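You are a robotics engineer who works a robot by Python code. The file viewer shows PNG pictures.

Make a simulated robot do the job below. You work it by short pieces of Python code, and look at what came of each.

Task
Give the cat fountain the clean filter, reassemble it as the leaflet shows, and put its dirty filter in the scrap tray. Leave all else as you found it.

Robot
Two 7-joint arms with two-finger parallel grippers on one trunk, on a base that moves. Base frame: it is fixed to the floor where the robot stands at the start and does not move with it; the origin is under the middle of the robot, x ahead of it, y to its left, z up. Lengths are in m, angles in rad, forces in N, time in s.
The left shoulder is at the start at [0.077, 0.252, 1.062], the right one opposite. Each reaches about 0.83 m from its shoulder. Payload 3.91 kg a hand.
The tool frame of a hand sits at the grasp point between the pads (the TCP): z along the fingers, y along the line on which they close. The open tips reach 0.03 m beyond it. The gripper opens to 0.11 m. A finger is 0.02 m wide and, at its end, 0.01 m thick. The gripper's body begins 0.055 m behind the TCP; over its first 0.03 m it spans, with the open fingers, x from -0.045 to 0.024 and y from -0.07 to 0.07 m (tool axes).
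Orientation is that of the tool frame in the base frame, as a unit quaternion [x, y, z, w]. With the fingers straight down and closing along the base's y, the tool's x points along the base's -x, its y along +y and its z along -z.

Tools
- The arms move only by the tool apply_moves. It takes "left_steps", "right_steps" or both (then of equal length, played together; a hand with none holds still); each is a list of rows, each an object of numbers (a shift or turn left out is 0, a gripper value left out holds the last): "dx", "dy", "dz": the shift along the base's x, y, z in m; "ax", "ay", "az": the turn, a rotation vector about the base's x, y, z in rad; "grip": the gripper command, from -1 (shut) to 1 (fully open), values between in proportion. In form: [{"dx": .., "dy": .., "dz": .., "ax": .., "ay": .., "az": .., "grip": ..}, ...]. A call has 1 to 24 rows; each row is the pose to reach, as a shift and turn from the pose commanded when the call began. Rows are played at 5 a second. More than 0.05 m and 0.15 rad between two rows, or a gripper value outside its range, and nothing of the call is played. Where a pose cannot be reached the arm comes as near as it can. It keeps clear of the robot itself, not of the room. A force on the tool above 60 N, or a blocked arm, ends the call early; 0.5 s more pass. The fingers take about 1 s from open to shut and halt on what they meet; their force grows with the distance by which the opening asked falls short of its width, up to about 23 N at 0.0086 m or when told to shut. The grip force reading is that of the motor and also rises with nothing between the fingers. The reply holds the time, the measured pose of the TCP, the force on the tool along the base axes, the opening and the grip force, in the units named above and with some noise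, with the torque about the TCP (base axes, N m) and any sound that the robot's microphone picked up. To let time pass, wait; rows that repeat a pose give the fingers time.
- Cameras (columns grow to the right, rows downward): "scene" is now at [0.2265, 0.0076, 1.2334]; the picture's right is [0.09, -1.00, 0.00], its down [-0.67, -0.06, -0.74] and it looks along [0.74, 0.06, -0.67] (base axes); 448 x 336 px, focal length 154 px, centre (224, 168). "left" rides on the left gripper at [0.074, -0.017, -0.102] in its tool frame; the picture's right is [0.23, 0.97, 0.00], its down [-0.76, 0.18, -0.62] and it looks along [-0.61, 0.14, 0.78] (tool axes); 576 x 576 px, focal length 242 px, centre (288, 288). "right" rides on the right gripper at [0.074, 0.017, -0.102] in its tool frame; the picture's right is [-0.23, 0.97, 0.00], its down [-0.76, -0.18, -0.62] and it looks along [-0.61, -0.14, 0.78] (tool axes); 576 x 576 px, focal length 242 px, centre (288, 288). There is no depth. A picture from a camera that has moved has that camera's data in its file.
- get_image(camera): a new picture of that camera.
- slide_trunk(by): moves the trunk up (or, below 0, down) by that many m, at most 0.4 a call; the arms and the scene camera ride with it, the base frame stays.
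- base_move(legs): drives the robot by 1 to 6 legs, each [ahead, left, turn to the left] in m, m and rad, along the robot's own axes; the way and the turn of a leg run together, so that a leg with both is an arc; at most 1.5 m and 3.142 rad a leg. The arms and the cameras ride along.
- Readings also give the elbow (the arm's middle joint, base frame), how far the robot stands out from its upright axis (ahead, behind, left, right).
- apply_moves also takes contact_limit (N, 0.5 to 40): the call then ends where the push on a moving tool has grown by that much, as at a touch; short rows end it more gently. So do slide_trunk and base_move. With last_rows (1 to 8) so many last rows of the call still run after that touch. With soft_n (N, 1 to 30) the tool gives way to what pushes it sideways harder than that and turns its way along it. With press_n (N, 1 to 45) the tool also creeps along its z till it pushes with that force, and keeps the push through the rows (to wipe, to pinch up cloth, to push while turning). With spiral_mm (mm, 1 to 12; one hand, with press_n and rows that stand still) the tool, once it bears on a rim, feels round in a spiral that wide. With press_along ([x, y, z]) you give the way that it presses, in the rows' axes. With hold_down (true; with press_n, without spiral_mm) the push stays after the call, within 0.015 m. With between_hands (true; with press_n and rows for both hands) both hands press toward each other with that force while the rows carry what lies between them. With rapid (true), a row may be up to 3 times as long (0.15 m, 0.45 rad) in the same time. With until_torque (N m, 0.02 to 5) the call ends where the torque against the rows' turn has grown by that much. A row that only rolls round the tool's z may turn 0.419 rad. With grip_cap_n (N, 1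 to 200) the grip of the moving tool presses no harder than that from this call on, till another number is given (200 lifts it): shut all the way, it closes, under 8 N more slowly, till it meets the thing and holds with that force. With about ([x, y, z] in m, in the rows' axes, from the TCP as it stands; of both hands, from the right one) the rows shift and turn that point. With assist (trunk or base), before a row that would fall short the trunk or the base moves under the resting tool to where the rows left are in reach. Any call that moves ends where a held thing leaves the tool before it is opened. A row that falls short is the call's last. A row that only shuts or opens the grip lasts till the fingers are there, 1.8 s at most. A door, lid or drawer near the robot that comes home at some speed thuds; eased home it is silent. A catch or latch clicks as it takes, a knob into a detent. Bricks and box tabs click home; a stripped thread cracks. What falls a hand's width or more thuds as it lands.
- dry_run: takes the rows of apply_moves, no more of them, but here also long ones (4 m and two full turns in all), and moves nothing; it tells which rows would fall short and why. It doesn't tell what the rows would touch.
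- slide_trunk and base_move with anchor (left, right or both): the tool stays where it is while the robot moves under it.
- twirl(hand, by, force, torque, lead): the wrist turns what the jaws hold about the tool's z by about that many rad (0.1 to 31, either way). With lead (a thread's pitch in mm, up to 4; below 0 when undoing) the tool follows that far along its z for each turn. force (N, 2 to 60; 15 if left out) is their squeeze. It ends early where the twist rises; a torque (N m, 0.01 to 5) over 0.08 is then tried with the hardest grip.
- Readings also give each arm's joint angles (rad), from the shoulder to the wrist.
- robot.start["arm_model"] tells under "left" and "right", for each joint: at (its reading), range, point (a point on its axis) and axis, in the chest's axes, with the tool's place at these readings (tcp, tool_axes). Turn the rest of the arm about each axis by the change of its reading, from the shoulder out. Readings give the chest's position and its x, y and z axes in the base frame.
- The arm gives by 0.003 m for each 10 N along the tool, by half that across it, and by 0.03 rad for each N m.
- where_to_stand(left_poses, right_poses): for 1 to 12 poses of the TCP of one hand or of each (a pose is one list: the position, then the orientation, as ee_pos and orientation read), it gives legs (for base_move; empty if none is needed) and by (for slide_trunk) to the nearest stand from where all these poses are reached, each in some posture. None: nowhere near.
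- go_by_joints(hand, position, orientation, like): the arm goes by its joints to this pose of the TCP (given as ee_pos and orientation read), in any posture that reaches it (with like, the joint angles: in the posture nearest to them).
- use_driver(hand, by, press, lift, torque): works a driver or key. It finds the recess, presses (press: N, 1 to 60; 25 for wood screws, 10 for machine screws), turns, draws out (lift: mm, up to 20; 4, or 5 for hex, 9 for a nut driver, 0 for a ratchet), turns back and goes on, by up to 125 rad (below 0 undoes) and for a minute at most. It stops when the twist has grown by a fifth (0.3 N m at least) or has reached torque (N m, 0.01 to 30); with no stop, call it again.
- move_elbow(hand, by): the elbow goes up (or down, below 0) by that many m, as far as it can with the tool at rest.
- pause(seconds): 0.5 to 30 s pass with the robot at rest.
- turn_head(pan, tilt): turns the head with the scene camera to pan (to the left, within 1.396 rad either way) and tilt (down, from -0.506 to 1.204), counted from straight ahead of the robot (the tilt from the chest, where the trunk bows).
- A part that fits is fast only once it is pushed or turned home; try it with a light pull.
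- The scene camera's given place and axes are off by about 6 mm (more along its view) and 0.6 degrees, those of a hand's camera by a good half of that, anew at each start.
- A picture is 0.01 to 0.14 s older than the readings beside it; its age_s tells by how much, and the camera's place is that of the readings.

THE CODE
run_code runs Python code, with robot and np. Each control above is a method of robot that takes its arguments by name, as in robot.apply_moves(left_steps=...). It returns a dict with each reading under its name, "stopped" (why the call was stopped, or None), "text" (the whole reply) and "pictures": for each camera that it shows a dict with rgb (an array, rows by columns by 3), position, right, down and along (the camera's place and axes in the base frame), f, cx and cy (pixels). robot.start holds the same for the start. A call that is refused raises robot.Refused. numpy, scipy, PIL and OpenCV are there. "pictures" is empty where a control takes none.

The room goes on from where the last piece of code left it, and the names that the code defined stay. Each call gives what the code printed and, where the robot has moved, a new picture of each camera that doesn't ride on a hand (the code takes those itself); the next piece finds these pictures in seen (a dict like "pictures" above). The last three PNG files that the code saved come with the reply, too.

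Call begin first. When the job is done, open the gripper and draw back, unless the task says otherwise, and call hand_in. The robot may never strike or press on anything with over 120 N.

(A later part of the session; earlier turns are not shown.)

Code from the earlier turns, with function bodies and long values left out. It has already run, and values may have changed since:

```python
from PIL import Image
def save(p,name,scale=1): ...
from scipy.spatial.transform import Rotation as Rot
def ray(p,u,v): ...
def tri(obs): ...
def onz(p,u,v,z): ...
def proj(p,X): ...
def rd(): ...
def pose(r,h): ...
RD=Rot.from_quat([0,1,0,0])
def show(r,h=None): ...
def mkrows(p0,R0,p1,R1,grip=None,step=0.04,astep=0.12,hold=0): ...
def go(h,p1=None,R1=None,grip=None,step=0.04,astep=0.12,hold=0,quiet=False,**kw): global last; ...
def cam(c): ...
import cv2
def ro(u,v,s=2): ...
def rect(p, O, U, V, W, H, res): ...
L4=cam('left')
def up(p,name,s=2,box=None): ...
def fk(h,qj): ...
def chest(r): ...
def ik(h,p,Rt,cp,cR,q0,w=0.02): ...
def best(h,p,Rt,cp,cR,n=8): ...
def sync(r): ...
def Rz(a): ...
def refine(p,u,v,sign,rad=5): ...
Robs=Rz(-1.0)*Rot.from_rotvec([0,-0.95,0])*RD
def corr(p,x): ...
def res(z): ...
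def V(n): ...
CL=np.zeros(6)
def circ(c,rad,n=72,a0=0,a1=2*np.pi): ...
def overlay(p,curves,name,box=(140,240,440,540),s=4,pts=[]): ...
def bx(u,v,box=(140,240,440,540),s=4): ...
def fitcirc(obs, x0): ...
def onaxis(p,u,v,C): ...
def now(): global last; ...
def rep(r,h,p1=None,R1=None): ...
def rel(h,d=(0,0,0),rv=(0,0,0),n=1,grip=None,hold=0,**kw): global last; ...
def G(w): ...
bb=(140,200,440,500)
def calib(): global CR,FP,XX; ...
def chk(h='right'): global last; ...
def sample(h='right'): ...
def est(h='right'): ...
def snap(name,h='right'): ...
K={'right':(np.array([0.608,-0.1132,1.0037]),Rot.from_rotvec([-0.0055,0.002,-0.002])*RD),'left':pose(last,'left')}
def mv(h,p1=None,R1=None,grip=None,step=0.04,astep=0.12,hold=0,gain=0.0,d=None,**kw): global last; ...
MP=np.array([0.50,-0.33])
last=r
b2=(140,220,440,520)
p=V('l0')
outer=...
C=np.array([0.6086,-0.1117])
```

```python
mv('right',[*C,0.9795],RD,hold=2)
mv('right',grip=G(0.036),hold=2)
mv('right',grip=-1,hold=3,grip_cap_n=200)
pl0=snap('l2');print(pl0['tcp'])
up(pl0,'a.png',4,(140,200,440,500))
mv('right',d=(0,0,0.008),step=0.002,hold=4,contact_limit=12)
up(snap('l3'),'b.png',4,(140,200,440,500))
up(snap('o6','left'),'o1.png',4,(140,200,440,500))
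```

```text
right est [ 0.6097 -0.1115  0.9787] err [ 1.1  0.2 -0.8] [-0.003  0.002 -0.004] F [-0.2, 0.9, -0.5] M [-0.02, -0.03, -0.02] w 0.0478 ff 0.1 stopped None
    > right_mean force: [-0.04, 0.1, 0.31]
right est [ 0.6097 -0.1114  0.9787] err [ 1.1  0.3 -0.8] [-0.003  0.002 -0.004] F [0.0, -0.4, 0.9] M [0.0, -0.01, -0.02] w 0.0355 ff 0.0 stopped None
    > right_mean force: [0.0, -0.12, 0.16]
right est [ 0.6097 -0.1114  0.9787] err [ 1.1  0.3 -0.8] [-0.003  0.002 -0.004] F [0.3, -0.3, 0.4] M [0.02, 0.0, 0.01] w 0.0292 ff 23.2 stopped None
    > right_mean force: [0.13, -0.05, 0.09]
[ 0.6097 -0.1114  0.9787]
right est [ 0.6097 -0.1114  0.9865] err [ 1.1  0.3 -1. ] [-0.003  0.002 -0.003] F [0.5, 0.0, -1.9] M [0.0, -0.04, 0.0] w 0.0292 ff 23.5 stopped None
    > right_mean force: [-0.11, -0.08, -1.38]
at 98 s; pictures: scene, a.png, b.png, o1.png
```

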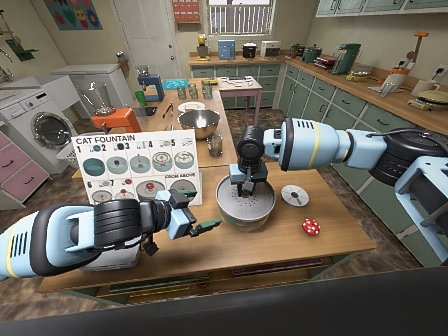

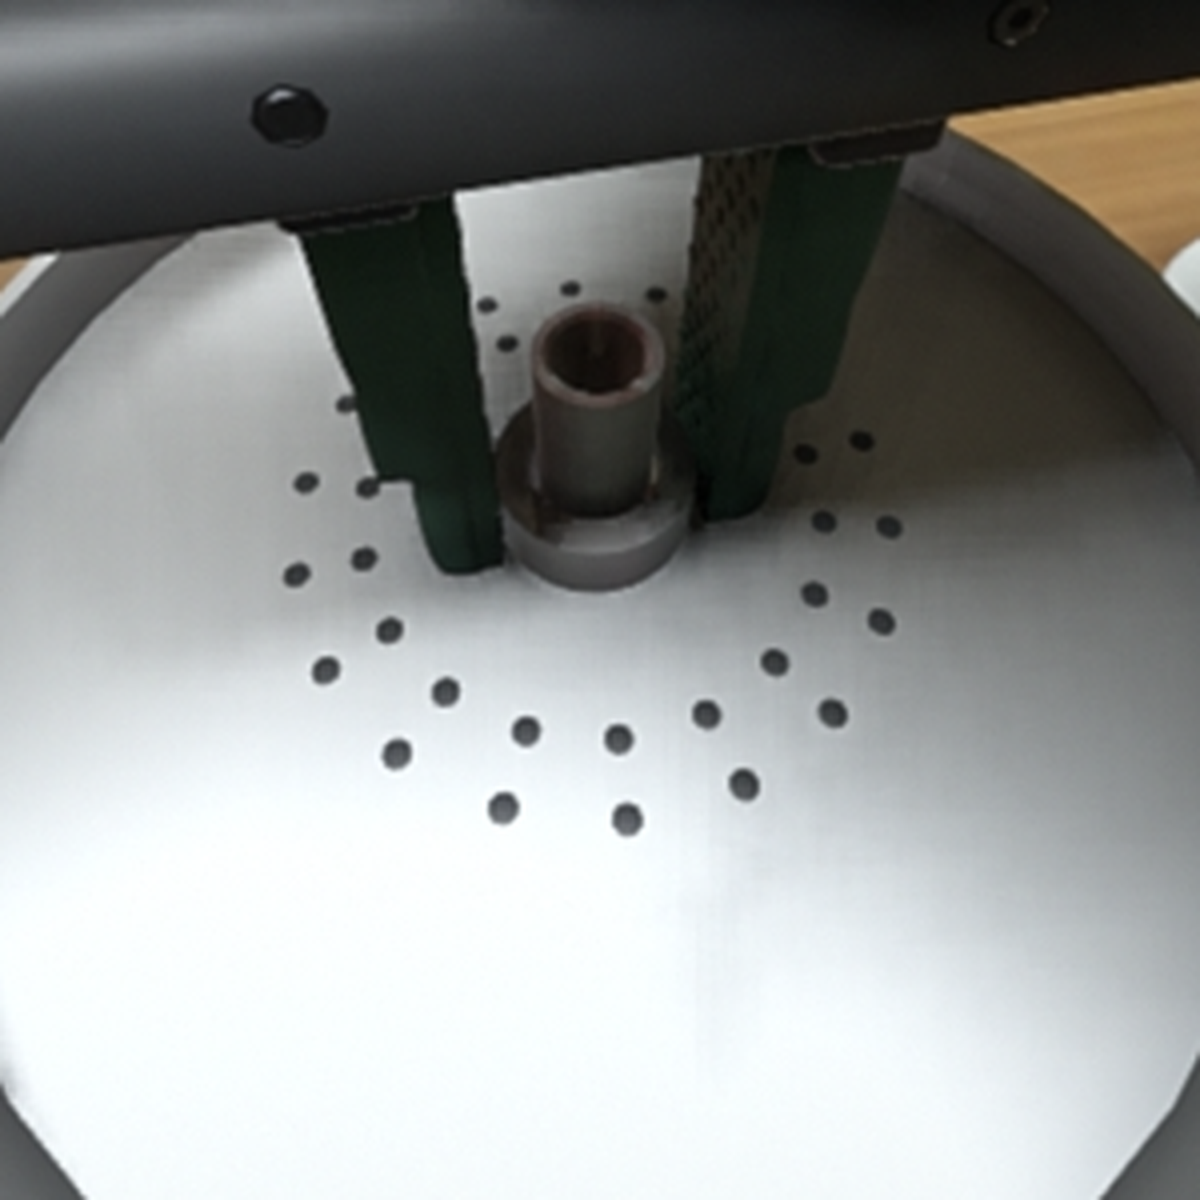

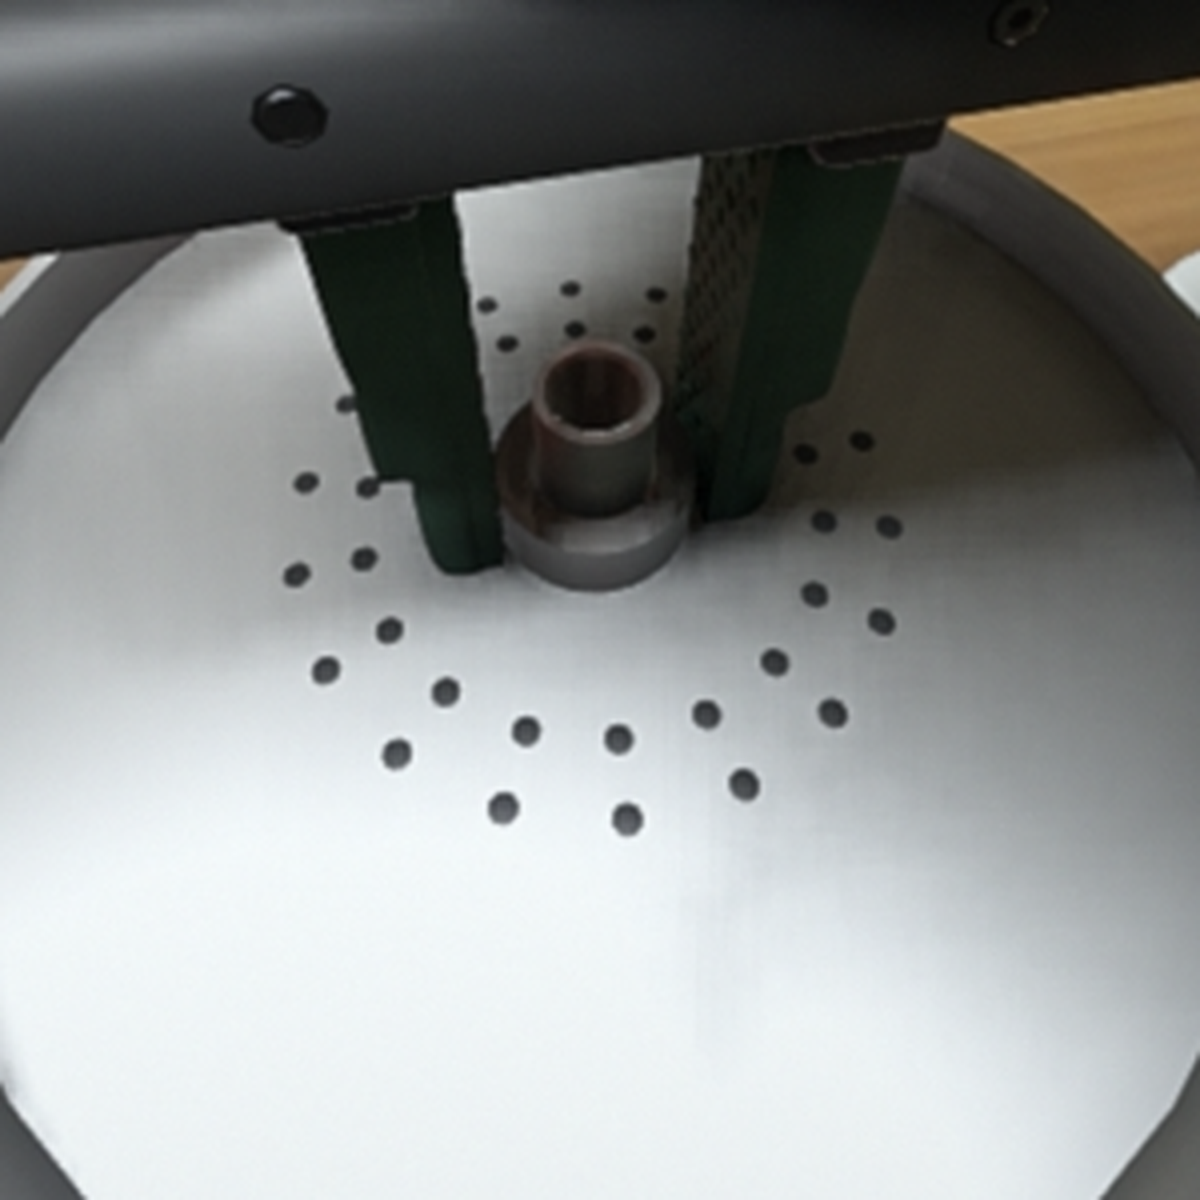

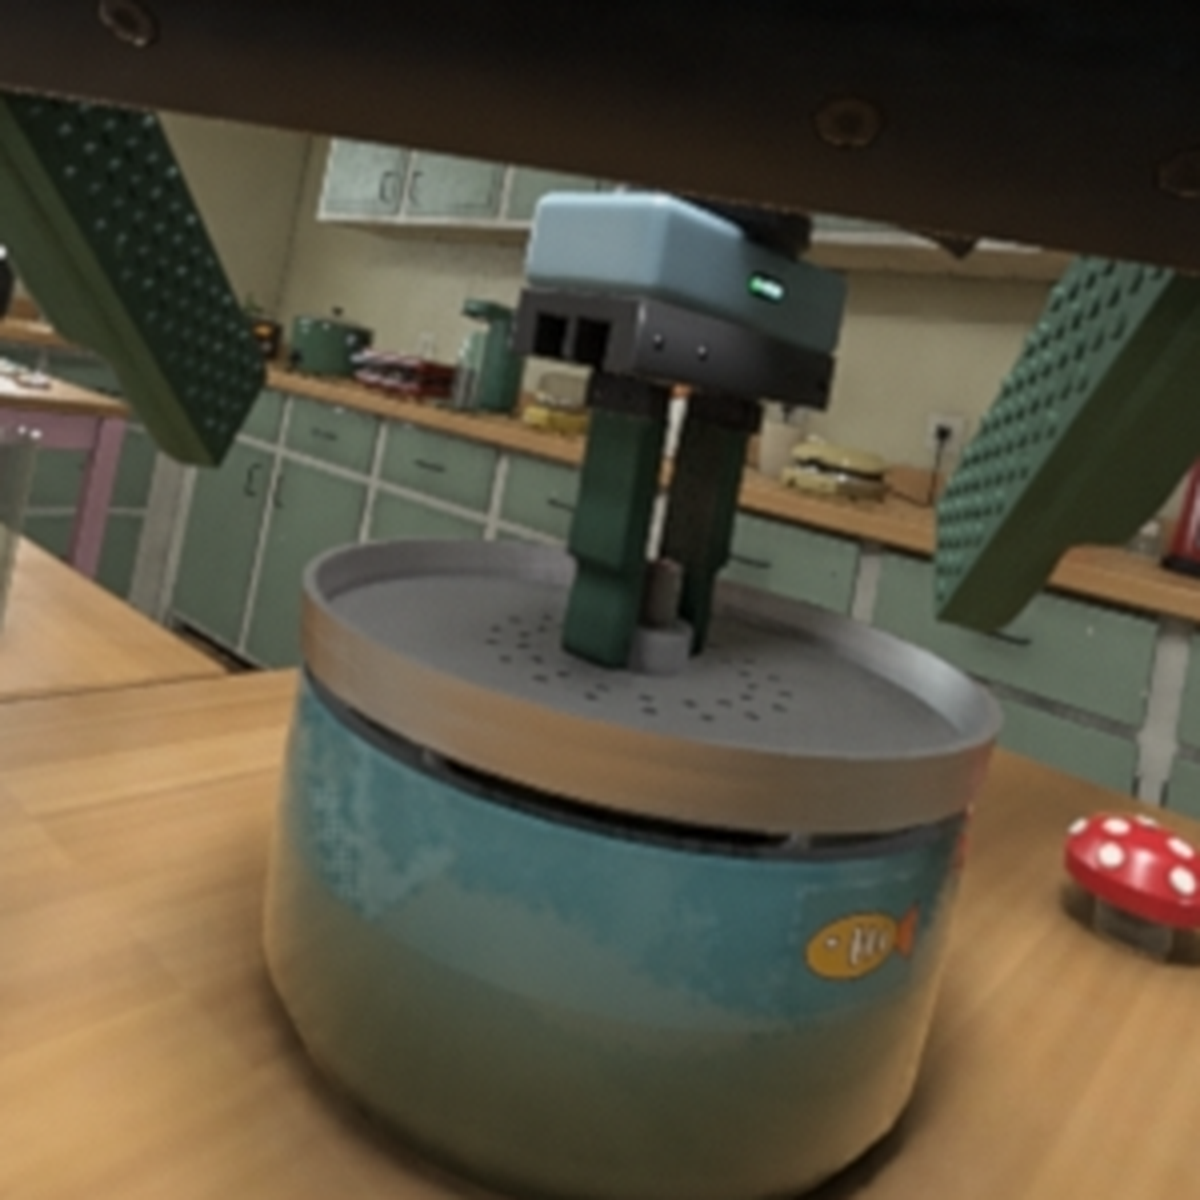

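```python
mv('right',d=(0,0,0.02),step=0.005,hold=2,contact_limit=6);snap('l4');snap('o7','left')
mv('right',d=(0,0,0.018),step=0.005,hold=2,contact_limit=6)
up(snap('l5'),'a.png',4,(140,200,440,500));snap('o8','left')
mv('right',d=(0,0,0.03),step=0.01,hold=2,contact_limit=6)
up(snap('l6'),'b.png',4,(140,200,440,500))
up(snap('o9','left'),'o1.png',4,(140,200,440,500))
```

```text
right est [ 0.6095 -0.1114  1.0077] err [0.9 0.3 0.2] [-0.003  0.001 -0.004] F [-0.4, 0.0, -0.9] M [0.0, -0.01, 0.01] w 0.0292 ff 23.2 stopped None
    > right_mean force: [-0.23, -0.32, -1.32]
right est [ 0.6107 -0.1122  1.0247] err [ 2.1 -0.5 -0.8] [-0.003  0.003 -0.003] F [0.3, -0.1, -1.6] M [-0.01, -0.02, -0.01] w 0.0292 ff 22.6 stopped None
    > right_mean force: [0.01, -0.08, -1.24]
right est [ 0.6105 -0.1114  1.0552] err [ 1.9  0.3 -0.3] [-0.003  0.001 -0.004] F [-0.2, 0.7, -2.2] M [-0.01, -0.01, -0.02] w 0.0292 ff 22.9 stopped None
    > right_mean force: [-0.37, 0.31, -1.25]
at 103 s; pictures: scene, a.png, b.png, o1.png
```

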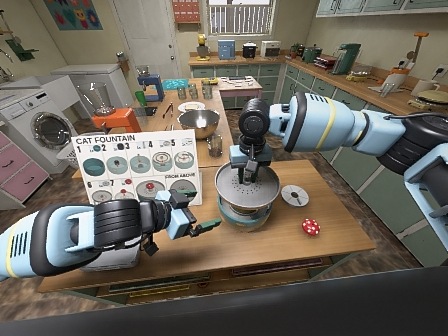

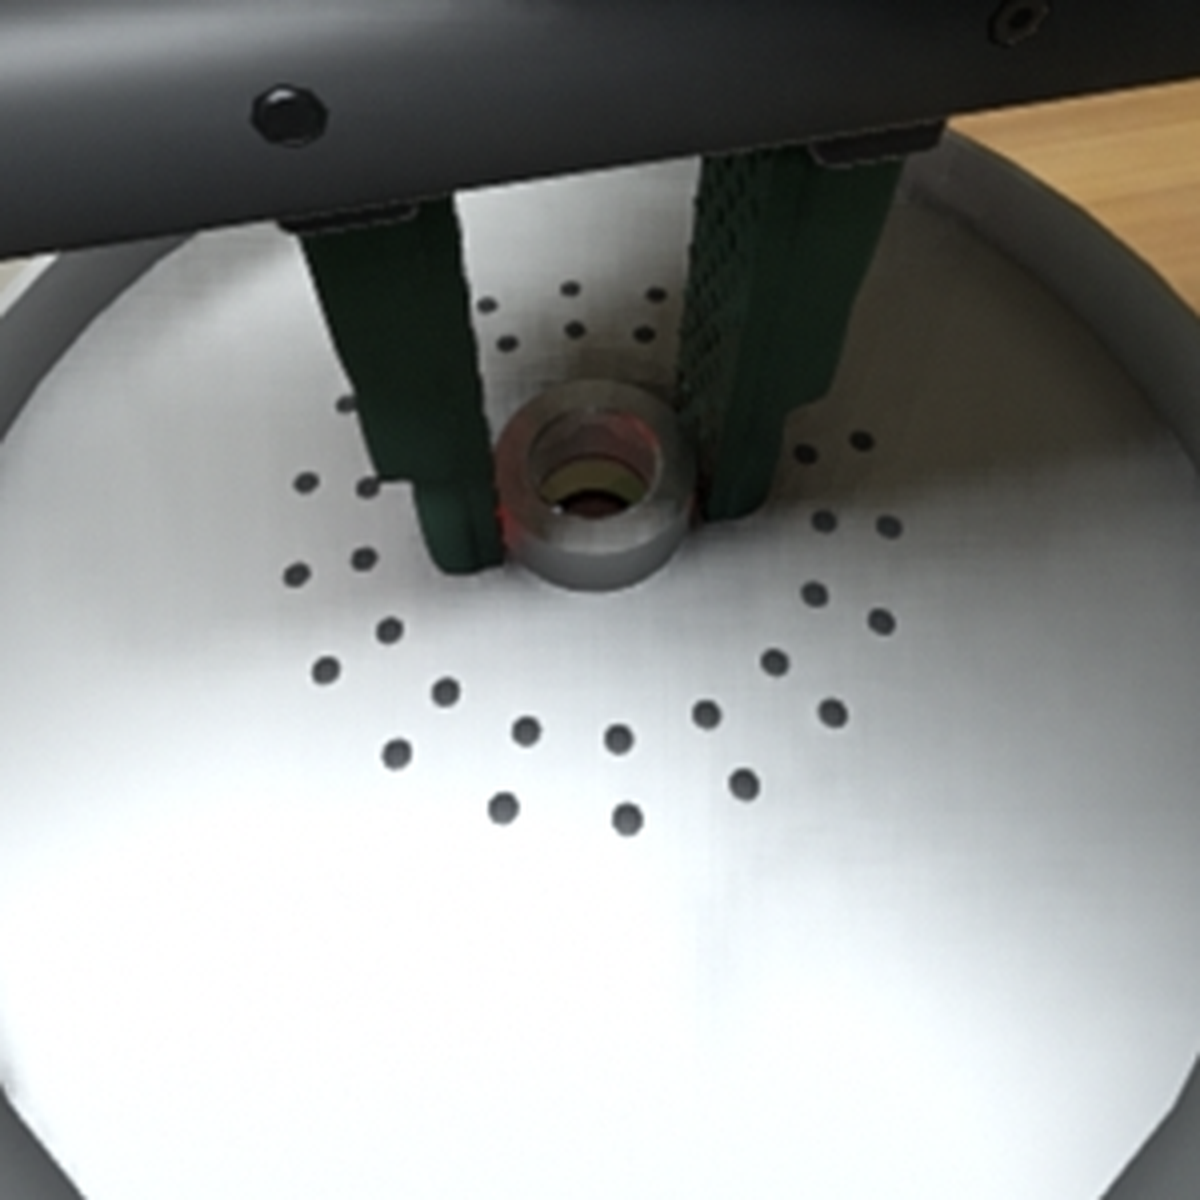

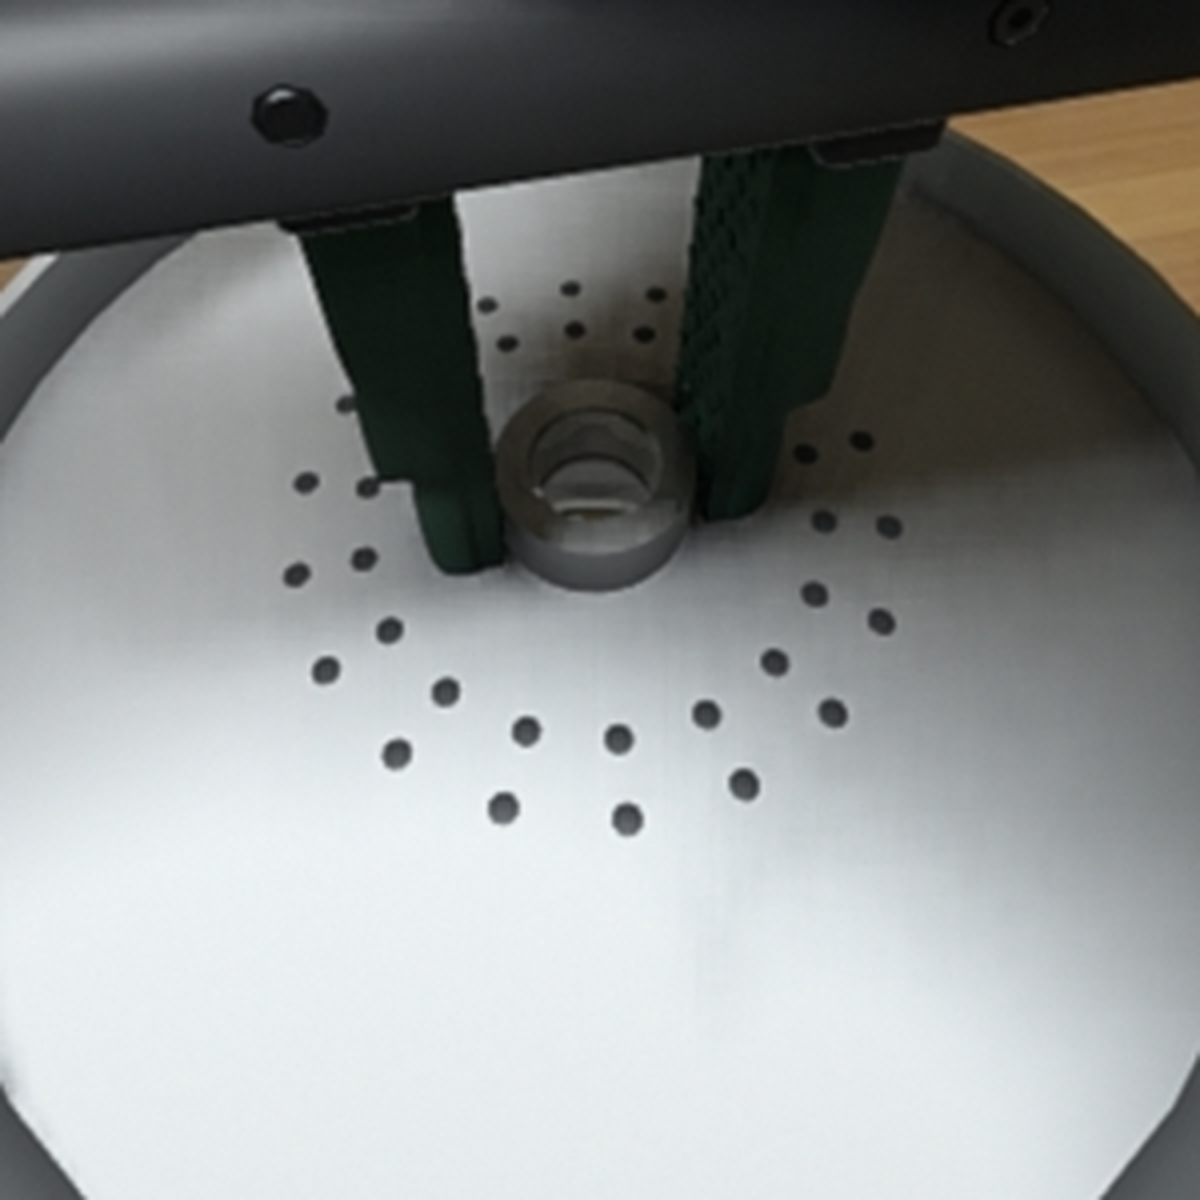

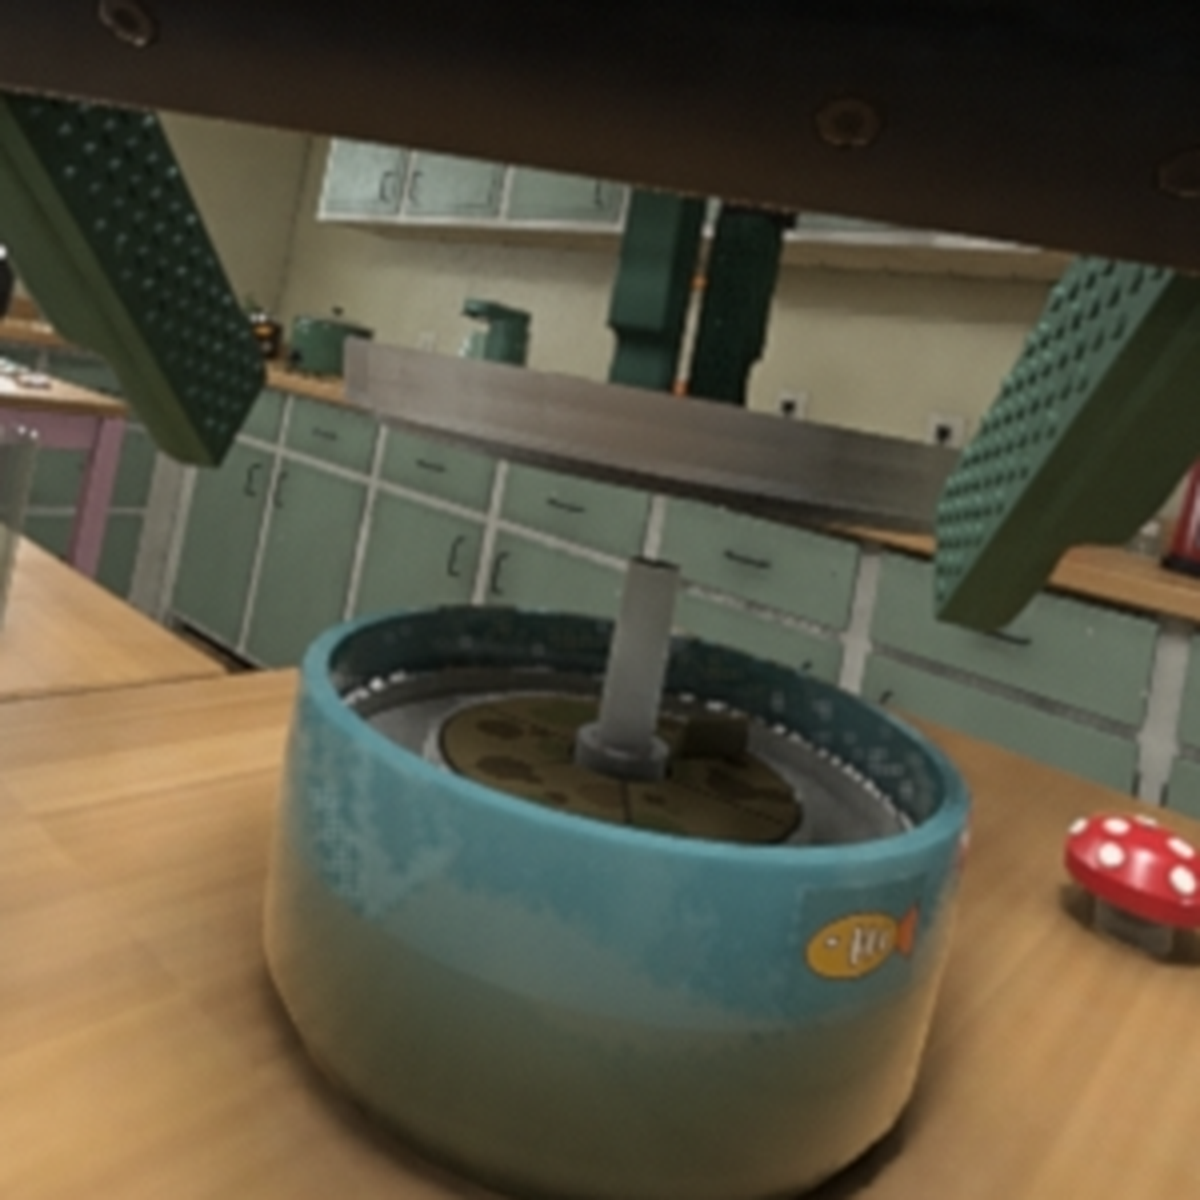

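```python
OBSPOSE=K['left'];LIDPOSE=(np.array([0.6101,-0.1115,0.9787]),K['right'][1])
mv('left',[0.47,0.14,1.10],Robs)
mv('left',[0.52,0.27,1.12],RD,hold=1);print(last['left_joint angles'])
p=snap('o10','left')
def top(p,z,name,x0=0.38,x1=0.72,y0=-0.05,y1=0.5,res=0.0005):
    im=rect(p,[x1,y1,z],[0,-1,0],[-1,0,0],y1-y0,x1-x0,res).copy()
    st=0.05 if res>0.0003 else 0.01
    for x in np.arange(np.ceil(x0/st)*st,x1,st):
        v=int((x1-x)/res);cv2.line(im,(0,v),(12,v),(255,0,0),1);cv2.putText(im,'%.2f'%x,(14,v+4),0,0.45,(255,0,0),1)
    for y in np.arange(np.ceil(y0/st)*st,y1,st):
        u=int((y1-y)/res);cv2.line(im,(u,0),(u,12),(255,0,0),1);cv2.putText(im,'%.2f'%y,(u-16,26),0,0.45,(255,0,0),1)
    if name: Image.fromarray(im).save(name)
    return im
top(V('o10'),0.862,'a.png')
top(corr(L4,CL),0.862,'b.png')
```

```text
left est [0.5057 0.0718 1.0573] err [ 35.7 -68.2 -42.7] [-0.001 -0.002  0.006] F [0.1, 0.6, 0.5] M [0.0, 0.01, 0.0] w 0.1099 ff 0.1 stopped None
    > left hand out of reach, approached as far as the arm can: row 2 (row 2: joint 4 at its end (1 is at the shoulder); short by 0.022 m and 0.0 rad)
left est [0.5072 0.081  1.0625] err [ -12.8 -189.   -57.5] [-0.455 -0.827 -0.884] F [-0.3, -0.3, 0.0] M [-0.01, 0.04, 0.02] w 0.1099 ff 0.1 stopped None
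    > left hand out of reach, approached as far as the arm can: row 1 (row 1: joint 4 at its end (1 is at the shoulder); short by 0.009 m and 0.052 rad)
[1.307, 0.937, -1.169, 2.51, -2.276, 1.002, -2.515]
at 104 s; pictures: scene, a.png, b.png
```

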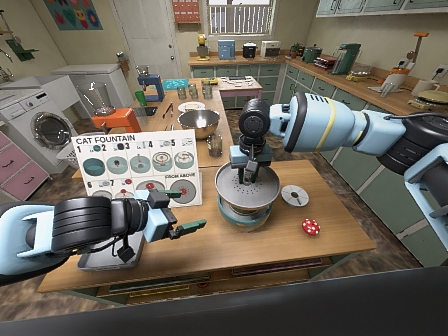

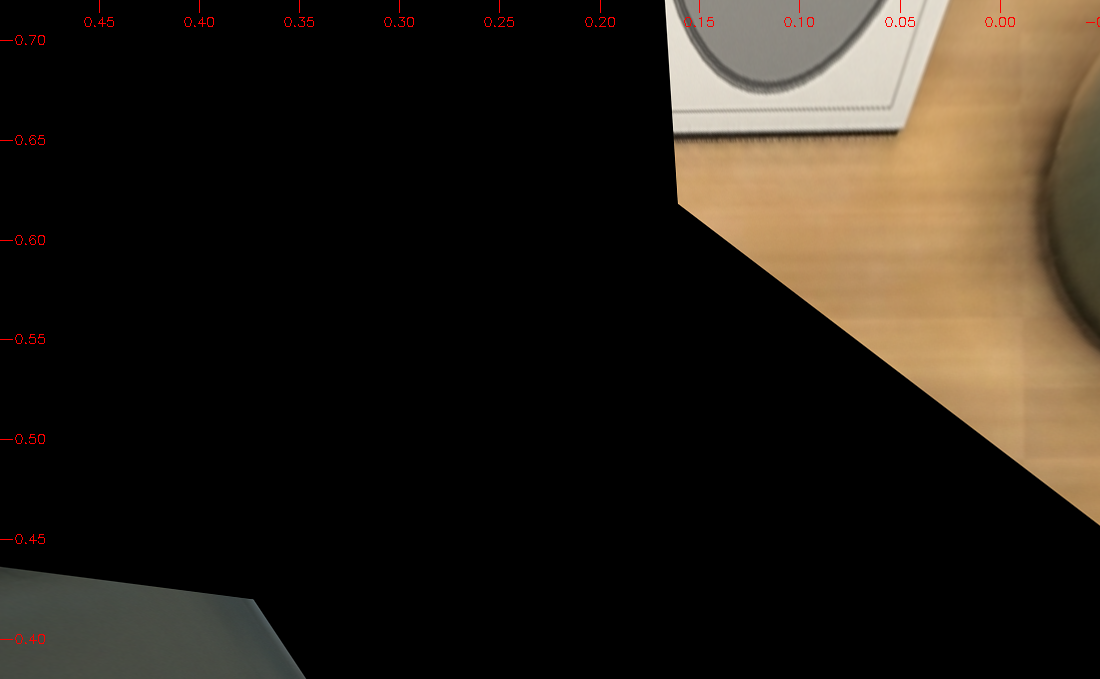

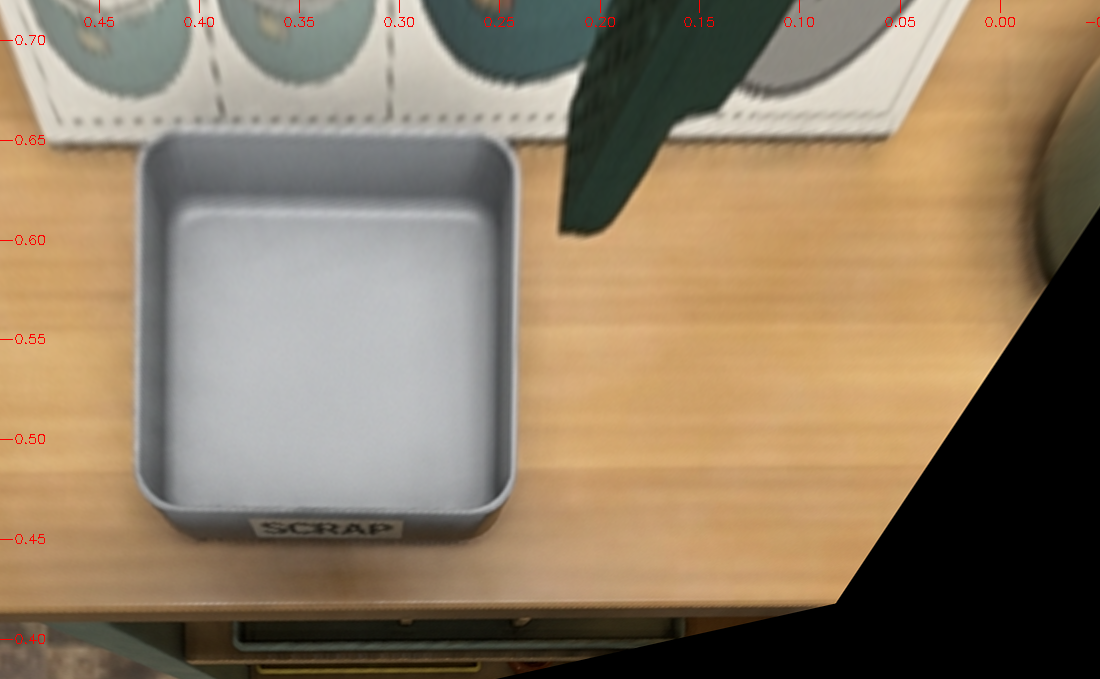

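```python
def dry(h,p1,R1):
    t=robot.dry_run(**{h+'_steps':mkrows(*K[h],p1,R1)})['text'];print(t);return t.startswith('every row')
tp,tR=[0.585,0.16,1.10],Rz(-0.6)*Rot.from_rotvec([0,-0.5,0])*RD
if dry('left',tp,tR):
    mv('left',tp,tR)
    tp,tR=[0.56,0.40,1.16],Rot.from_rotvec([0,-0.1,0])*RD
    if dry('left',tp,tR): mv('left',tp,tR)
print(last['left_joint angles'])
LP=np.array([0.532,0.115])
dry('right',[*LP,1.055],RD)
```

```text
every row is in reach
left est [0.5836 0.1611 1.0977] err [-1.4  1.1 -2.3] [ 0.001 -0.004  0.001] F [0.0, 0.3, -1.0] M [0.0, -0.01, 0.01] w 0.1099 ff 0.1 stopped None
every row is in reach
left est [0.5571 0.3996 1.1572] err [-2.9 -0.4 -2.8] [ 0.002 -0.006  0.   ] F [0.7, -0.1, -0.3] M [-0.01, -0.03, 0.02] w 0.1099 ff 0.1 stopped None
[1.731, 1.257, -1.037, 1.944, -1.522, 1.892, -2.461]
every row is in reach
at 108 s; pictures: scene
```

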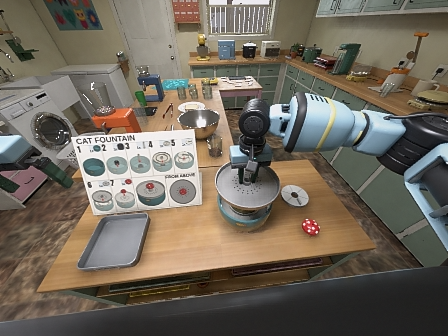

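```python
Rl=K['right'][1]
mv('right',[*LP,1.055],Rl,step=0.02)
mv('right',[*LP,0.935],Rl,step=0.015,hold=2,contact_limit=5)
print(last['right_joint angles'],last['right_elbow'])
top(corr(snap('o11','left'),CL),0.862,'a.png')
save(cam('scene'),'s.png',3)
```

```text
right est [0.5325 0.1147 1.0535] err [ 0.5 -0.3 -1.5] [-0.004  0.    -0.004] F [-0.4, 0.3, -1.9] M [-0.01, 0.0, 0.01] w 0.0292 ff 22.8 stopped None
right est [0.5325 0.1153 0.9345] err [ 0.5  0.3 -0.5] [-0.004  0.002 -0.004] F [-0.3, 0.6, -2.1] M [0.01, 0.0, 0.04] w 0.0292 ff 22.6 stopped None
    > right_mean force: [0.27, -0.26, -1.94]
[1.744, -0.115, -1.74, 1.424, 1.484, -1.405, 1.557] [0.5, -0.1845, 1.1802]
at 116 s; pictures: scene, a.png, s.png
```

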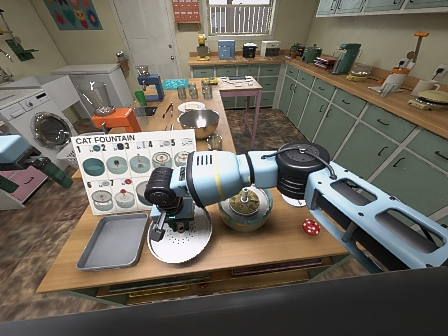

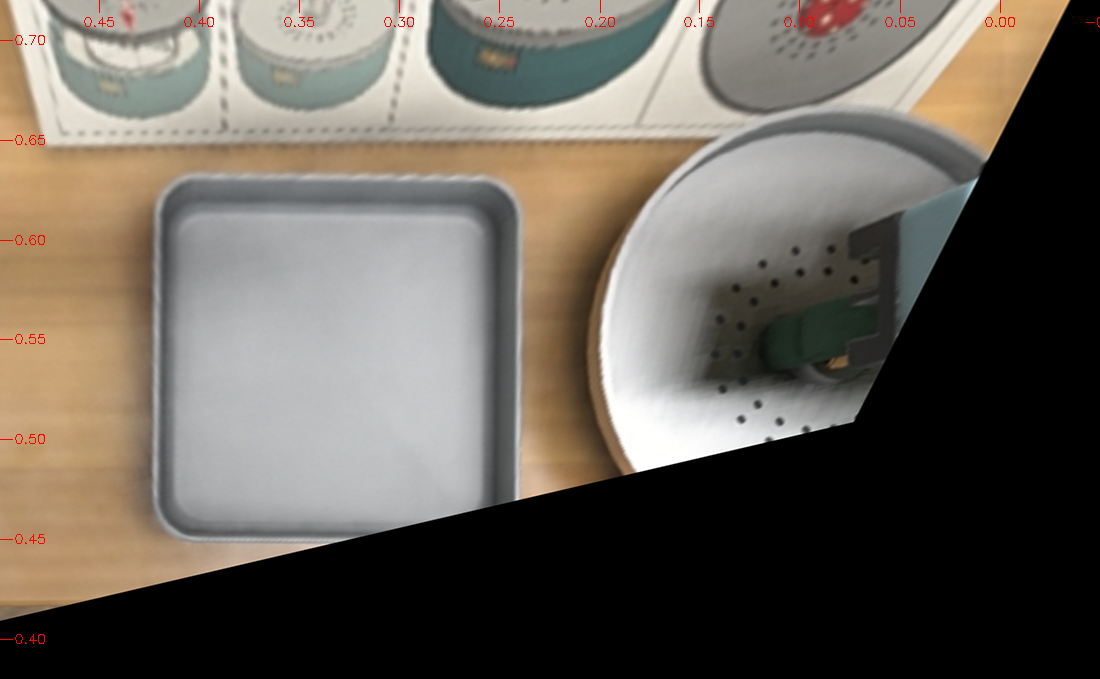

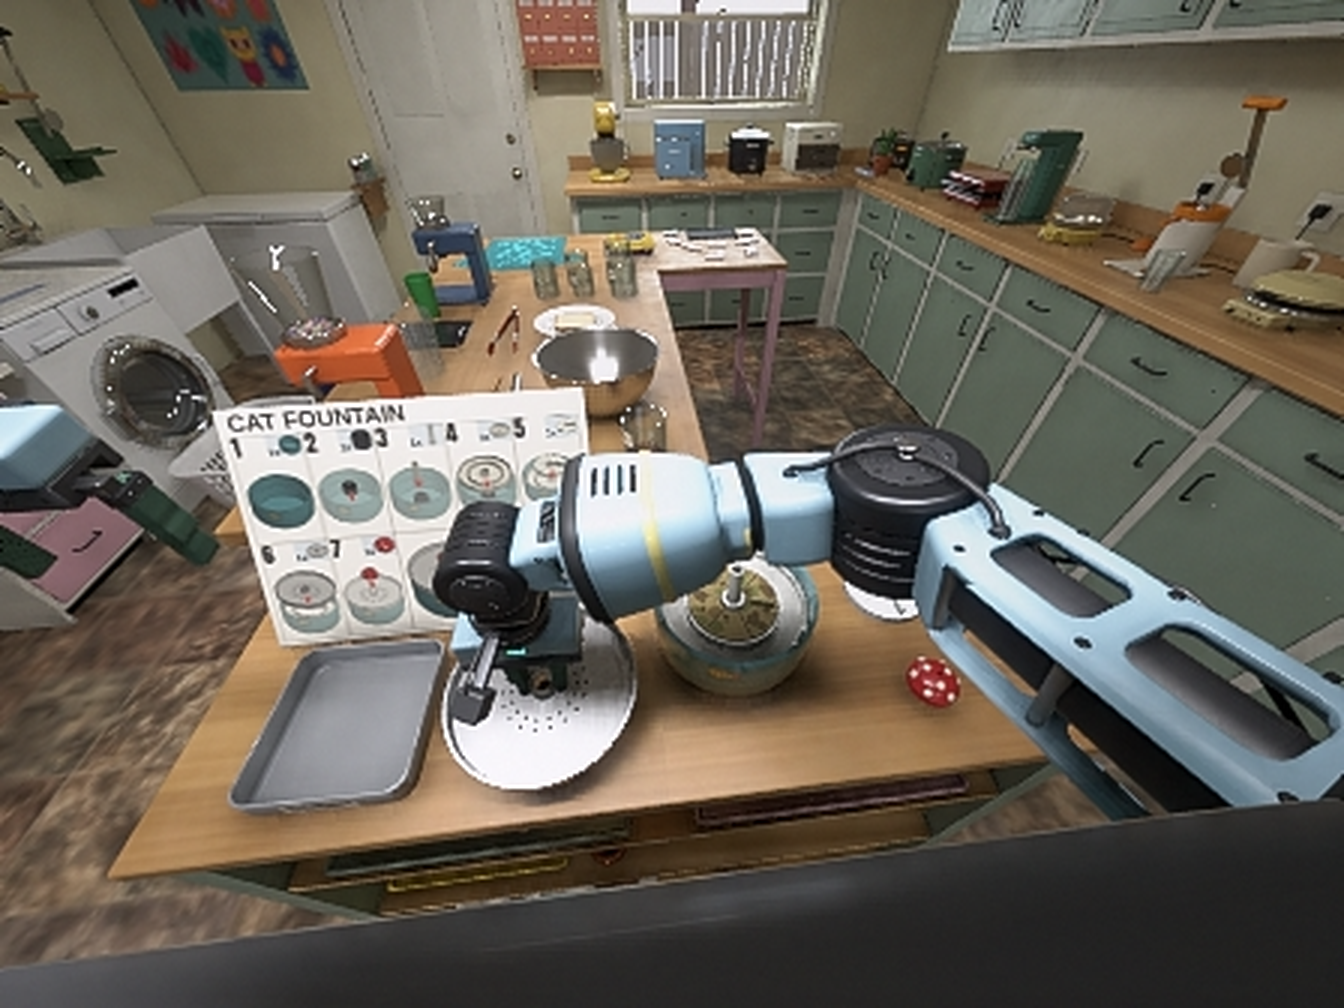

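```python
r=mv('right',[*LP,0.89],Rl,step=0.002,contact_limit=2.5)
r=robot.pause(seconds=0.6);last=r;rep(r,'right')
up(snap('l7'),'a.png',2)
```

```text
right est [0.533  0.1156 0.8993] err [1.  0.6 9.3] [-0.003  0.003 -0.003] F [-0.4, 0.2, 0.3] M [0.04, -0.03, -0.01] w 0.0292 ff 22.6 stopped stopped in row 20 (right hand): the force on the tool changed by as much as was asked; the commanded pose now lies on the row's line, as far along as the tool got
    > stopped in row 20 (right hand): the force on the tool changed by as much as was asked; the commanded pose now lies on the row's line, as far along as the tool got
right pos [0.5339 0.1156 0.8994]  F [-0.1, -0.4, 0.8] M [0.03, 0.0, 0.03] w 0.0292 ff 23.3 stopped None
    > left_mean force: [-0.02, -0.37, -0.05]
    > right_mean force: [-0.41, -0.33, 0.18]
at 121 s; pictures: scene, a.png
```

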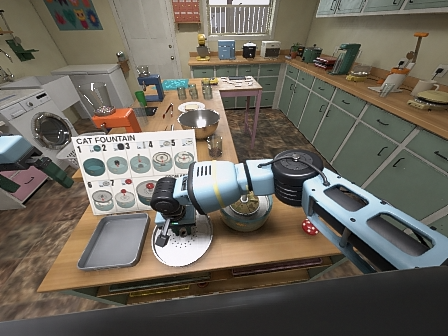

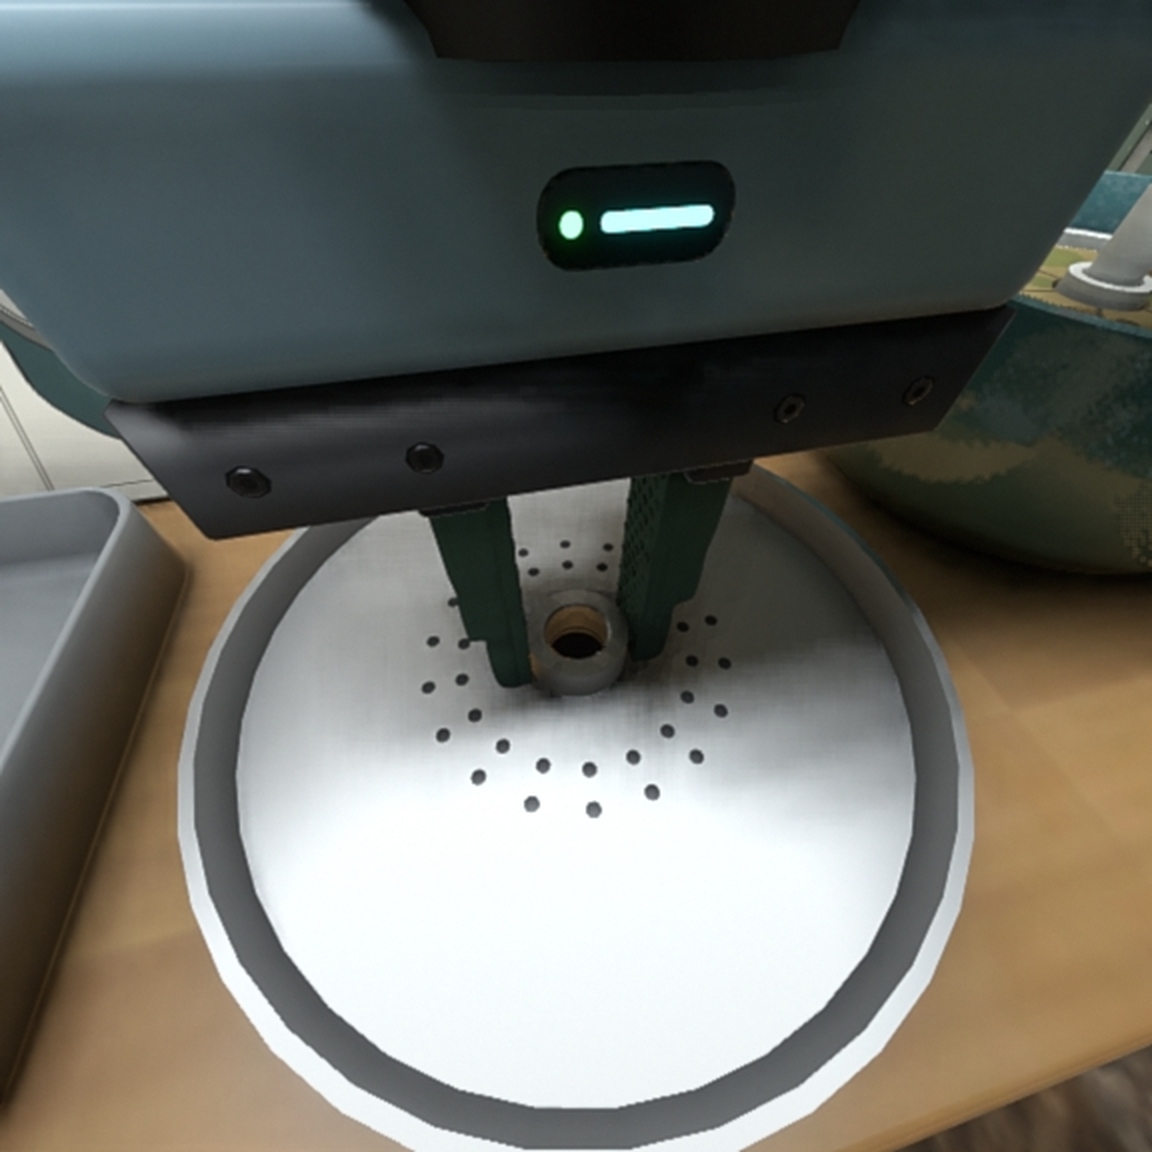

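```python
LIDTAB=K['right']
mv('right',grip=G(0.05),hold=3);snap('l8')
mv('right',d=(0,0,0.03),step=0.015)
mv('right',[*LP,1.05],RD,gain=0.5)
mv('right',[0.625,-0.112,1.05],RD,hold=1,gain=0.5)
up(snap('d0'),'a.png',4,(140,240,440,540))
mv('right',[0.61,-0.135,1.04],Rz(1.2)*RD,hold=1,gain=0.3)
up(snap('d1'),'b.png',4,(140,240,440,540))
```

```text
right est [0.5327 0.1155 0.8993] err [-0.3 -0.1 -0. ] [-0.001 -0.001 -0.   ] F [0.4, -0.2, 0.8] M [0.01, 0.0, 0.0] w 0.0507 ff 0.0 stopped None
    > right_mean force: [0.08, 0.07, 0.0]
right est [0.5321 0.1148 0.9296] err [-0.9 -0.8  0.3] [-0.    -0.002 -0.   ] F [0.1, 0.4, 0.1] M [0.03, 0.0, -0.04] w 0.0507 ff 0.0 stopped None
right est [0.5304 0.1147 1.0496] err [-1.6 -0.3 -0.4] [-0.001 -0.001 -0.005] F [-0.3, -0.3, -0.2] M [0.02, -0.02, 0.02] w 0.0507 ff 0.0 stopped None
right est [ 0.6254 -0.1115  1.0483] err [ 0.4  0.5 -1.7] [ 0.001 -0.002 -0.002] F [0.4, 0.2, -0.6] M [0.0, -0.02, 0.0] w 0.0507 ff 0.0 stopped None
right est [ 0.6105 -0.1359  1.0411] err [ 0.5 -0.9  1.1] [ 0.007 -0.001  0.001] F [0.0, 0.3, -0.8] M [-0.02, 0.0, 0.0] w 0.0507 ff 0.0 stopped None
at 129 s; pictures: scene, a.png, b.png
```

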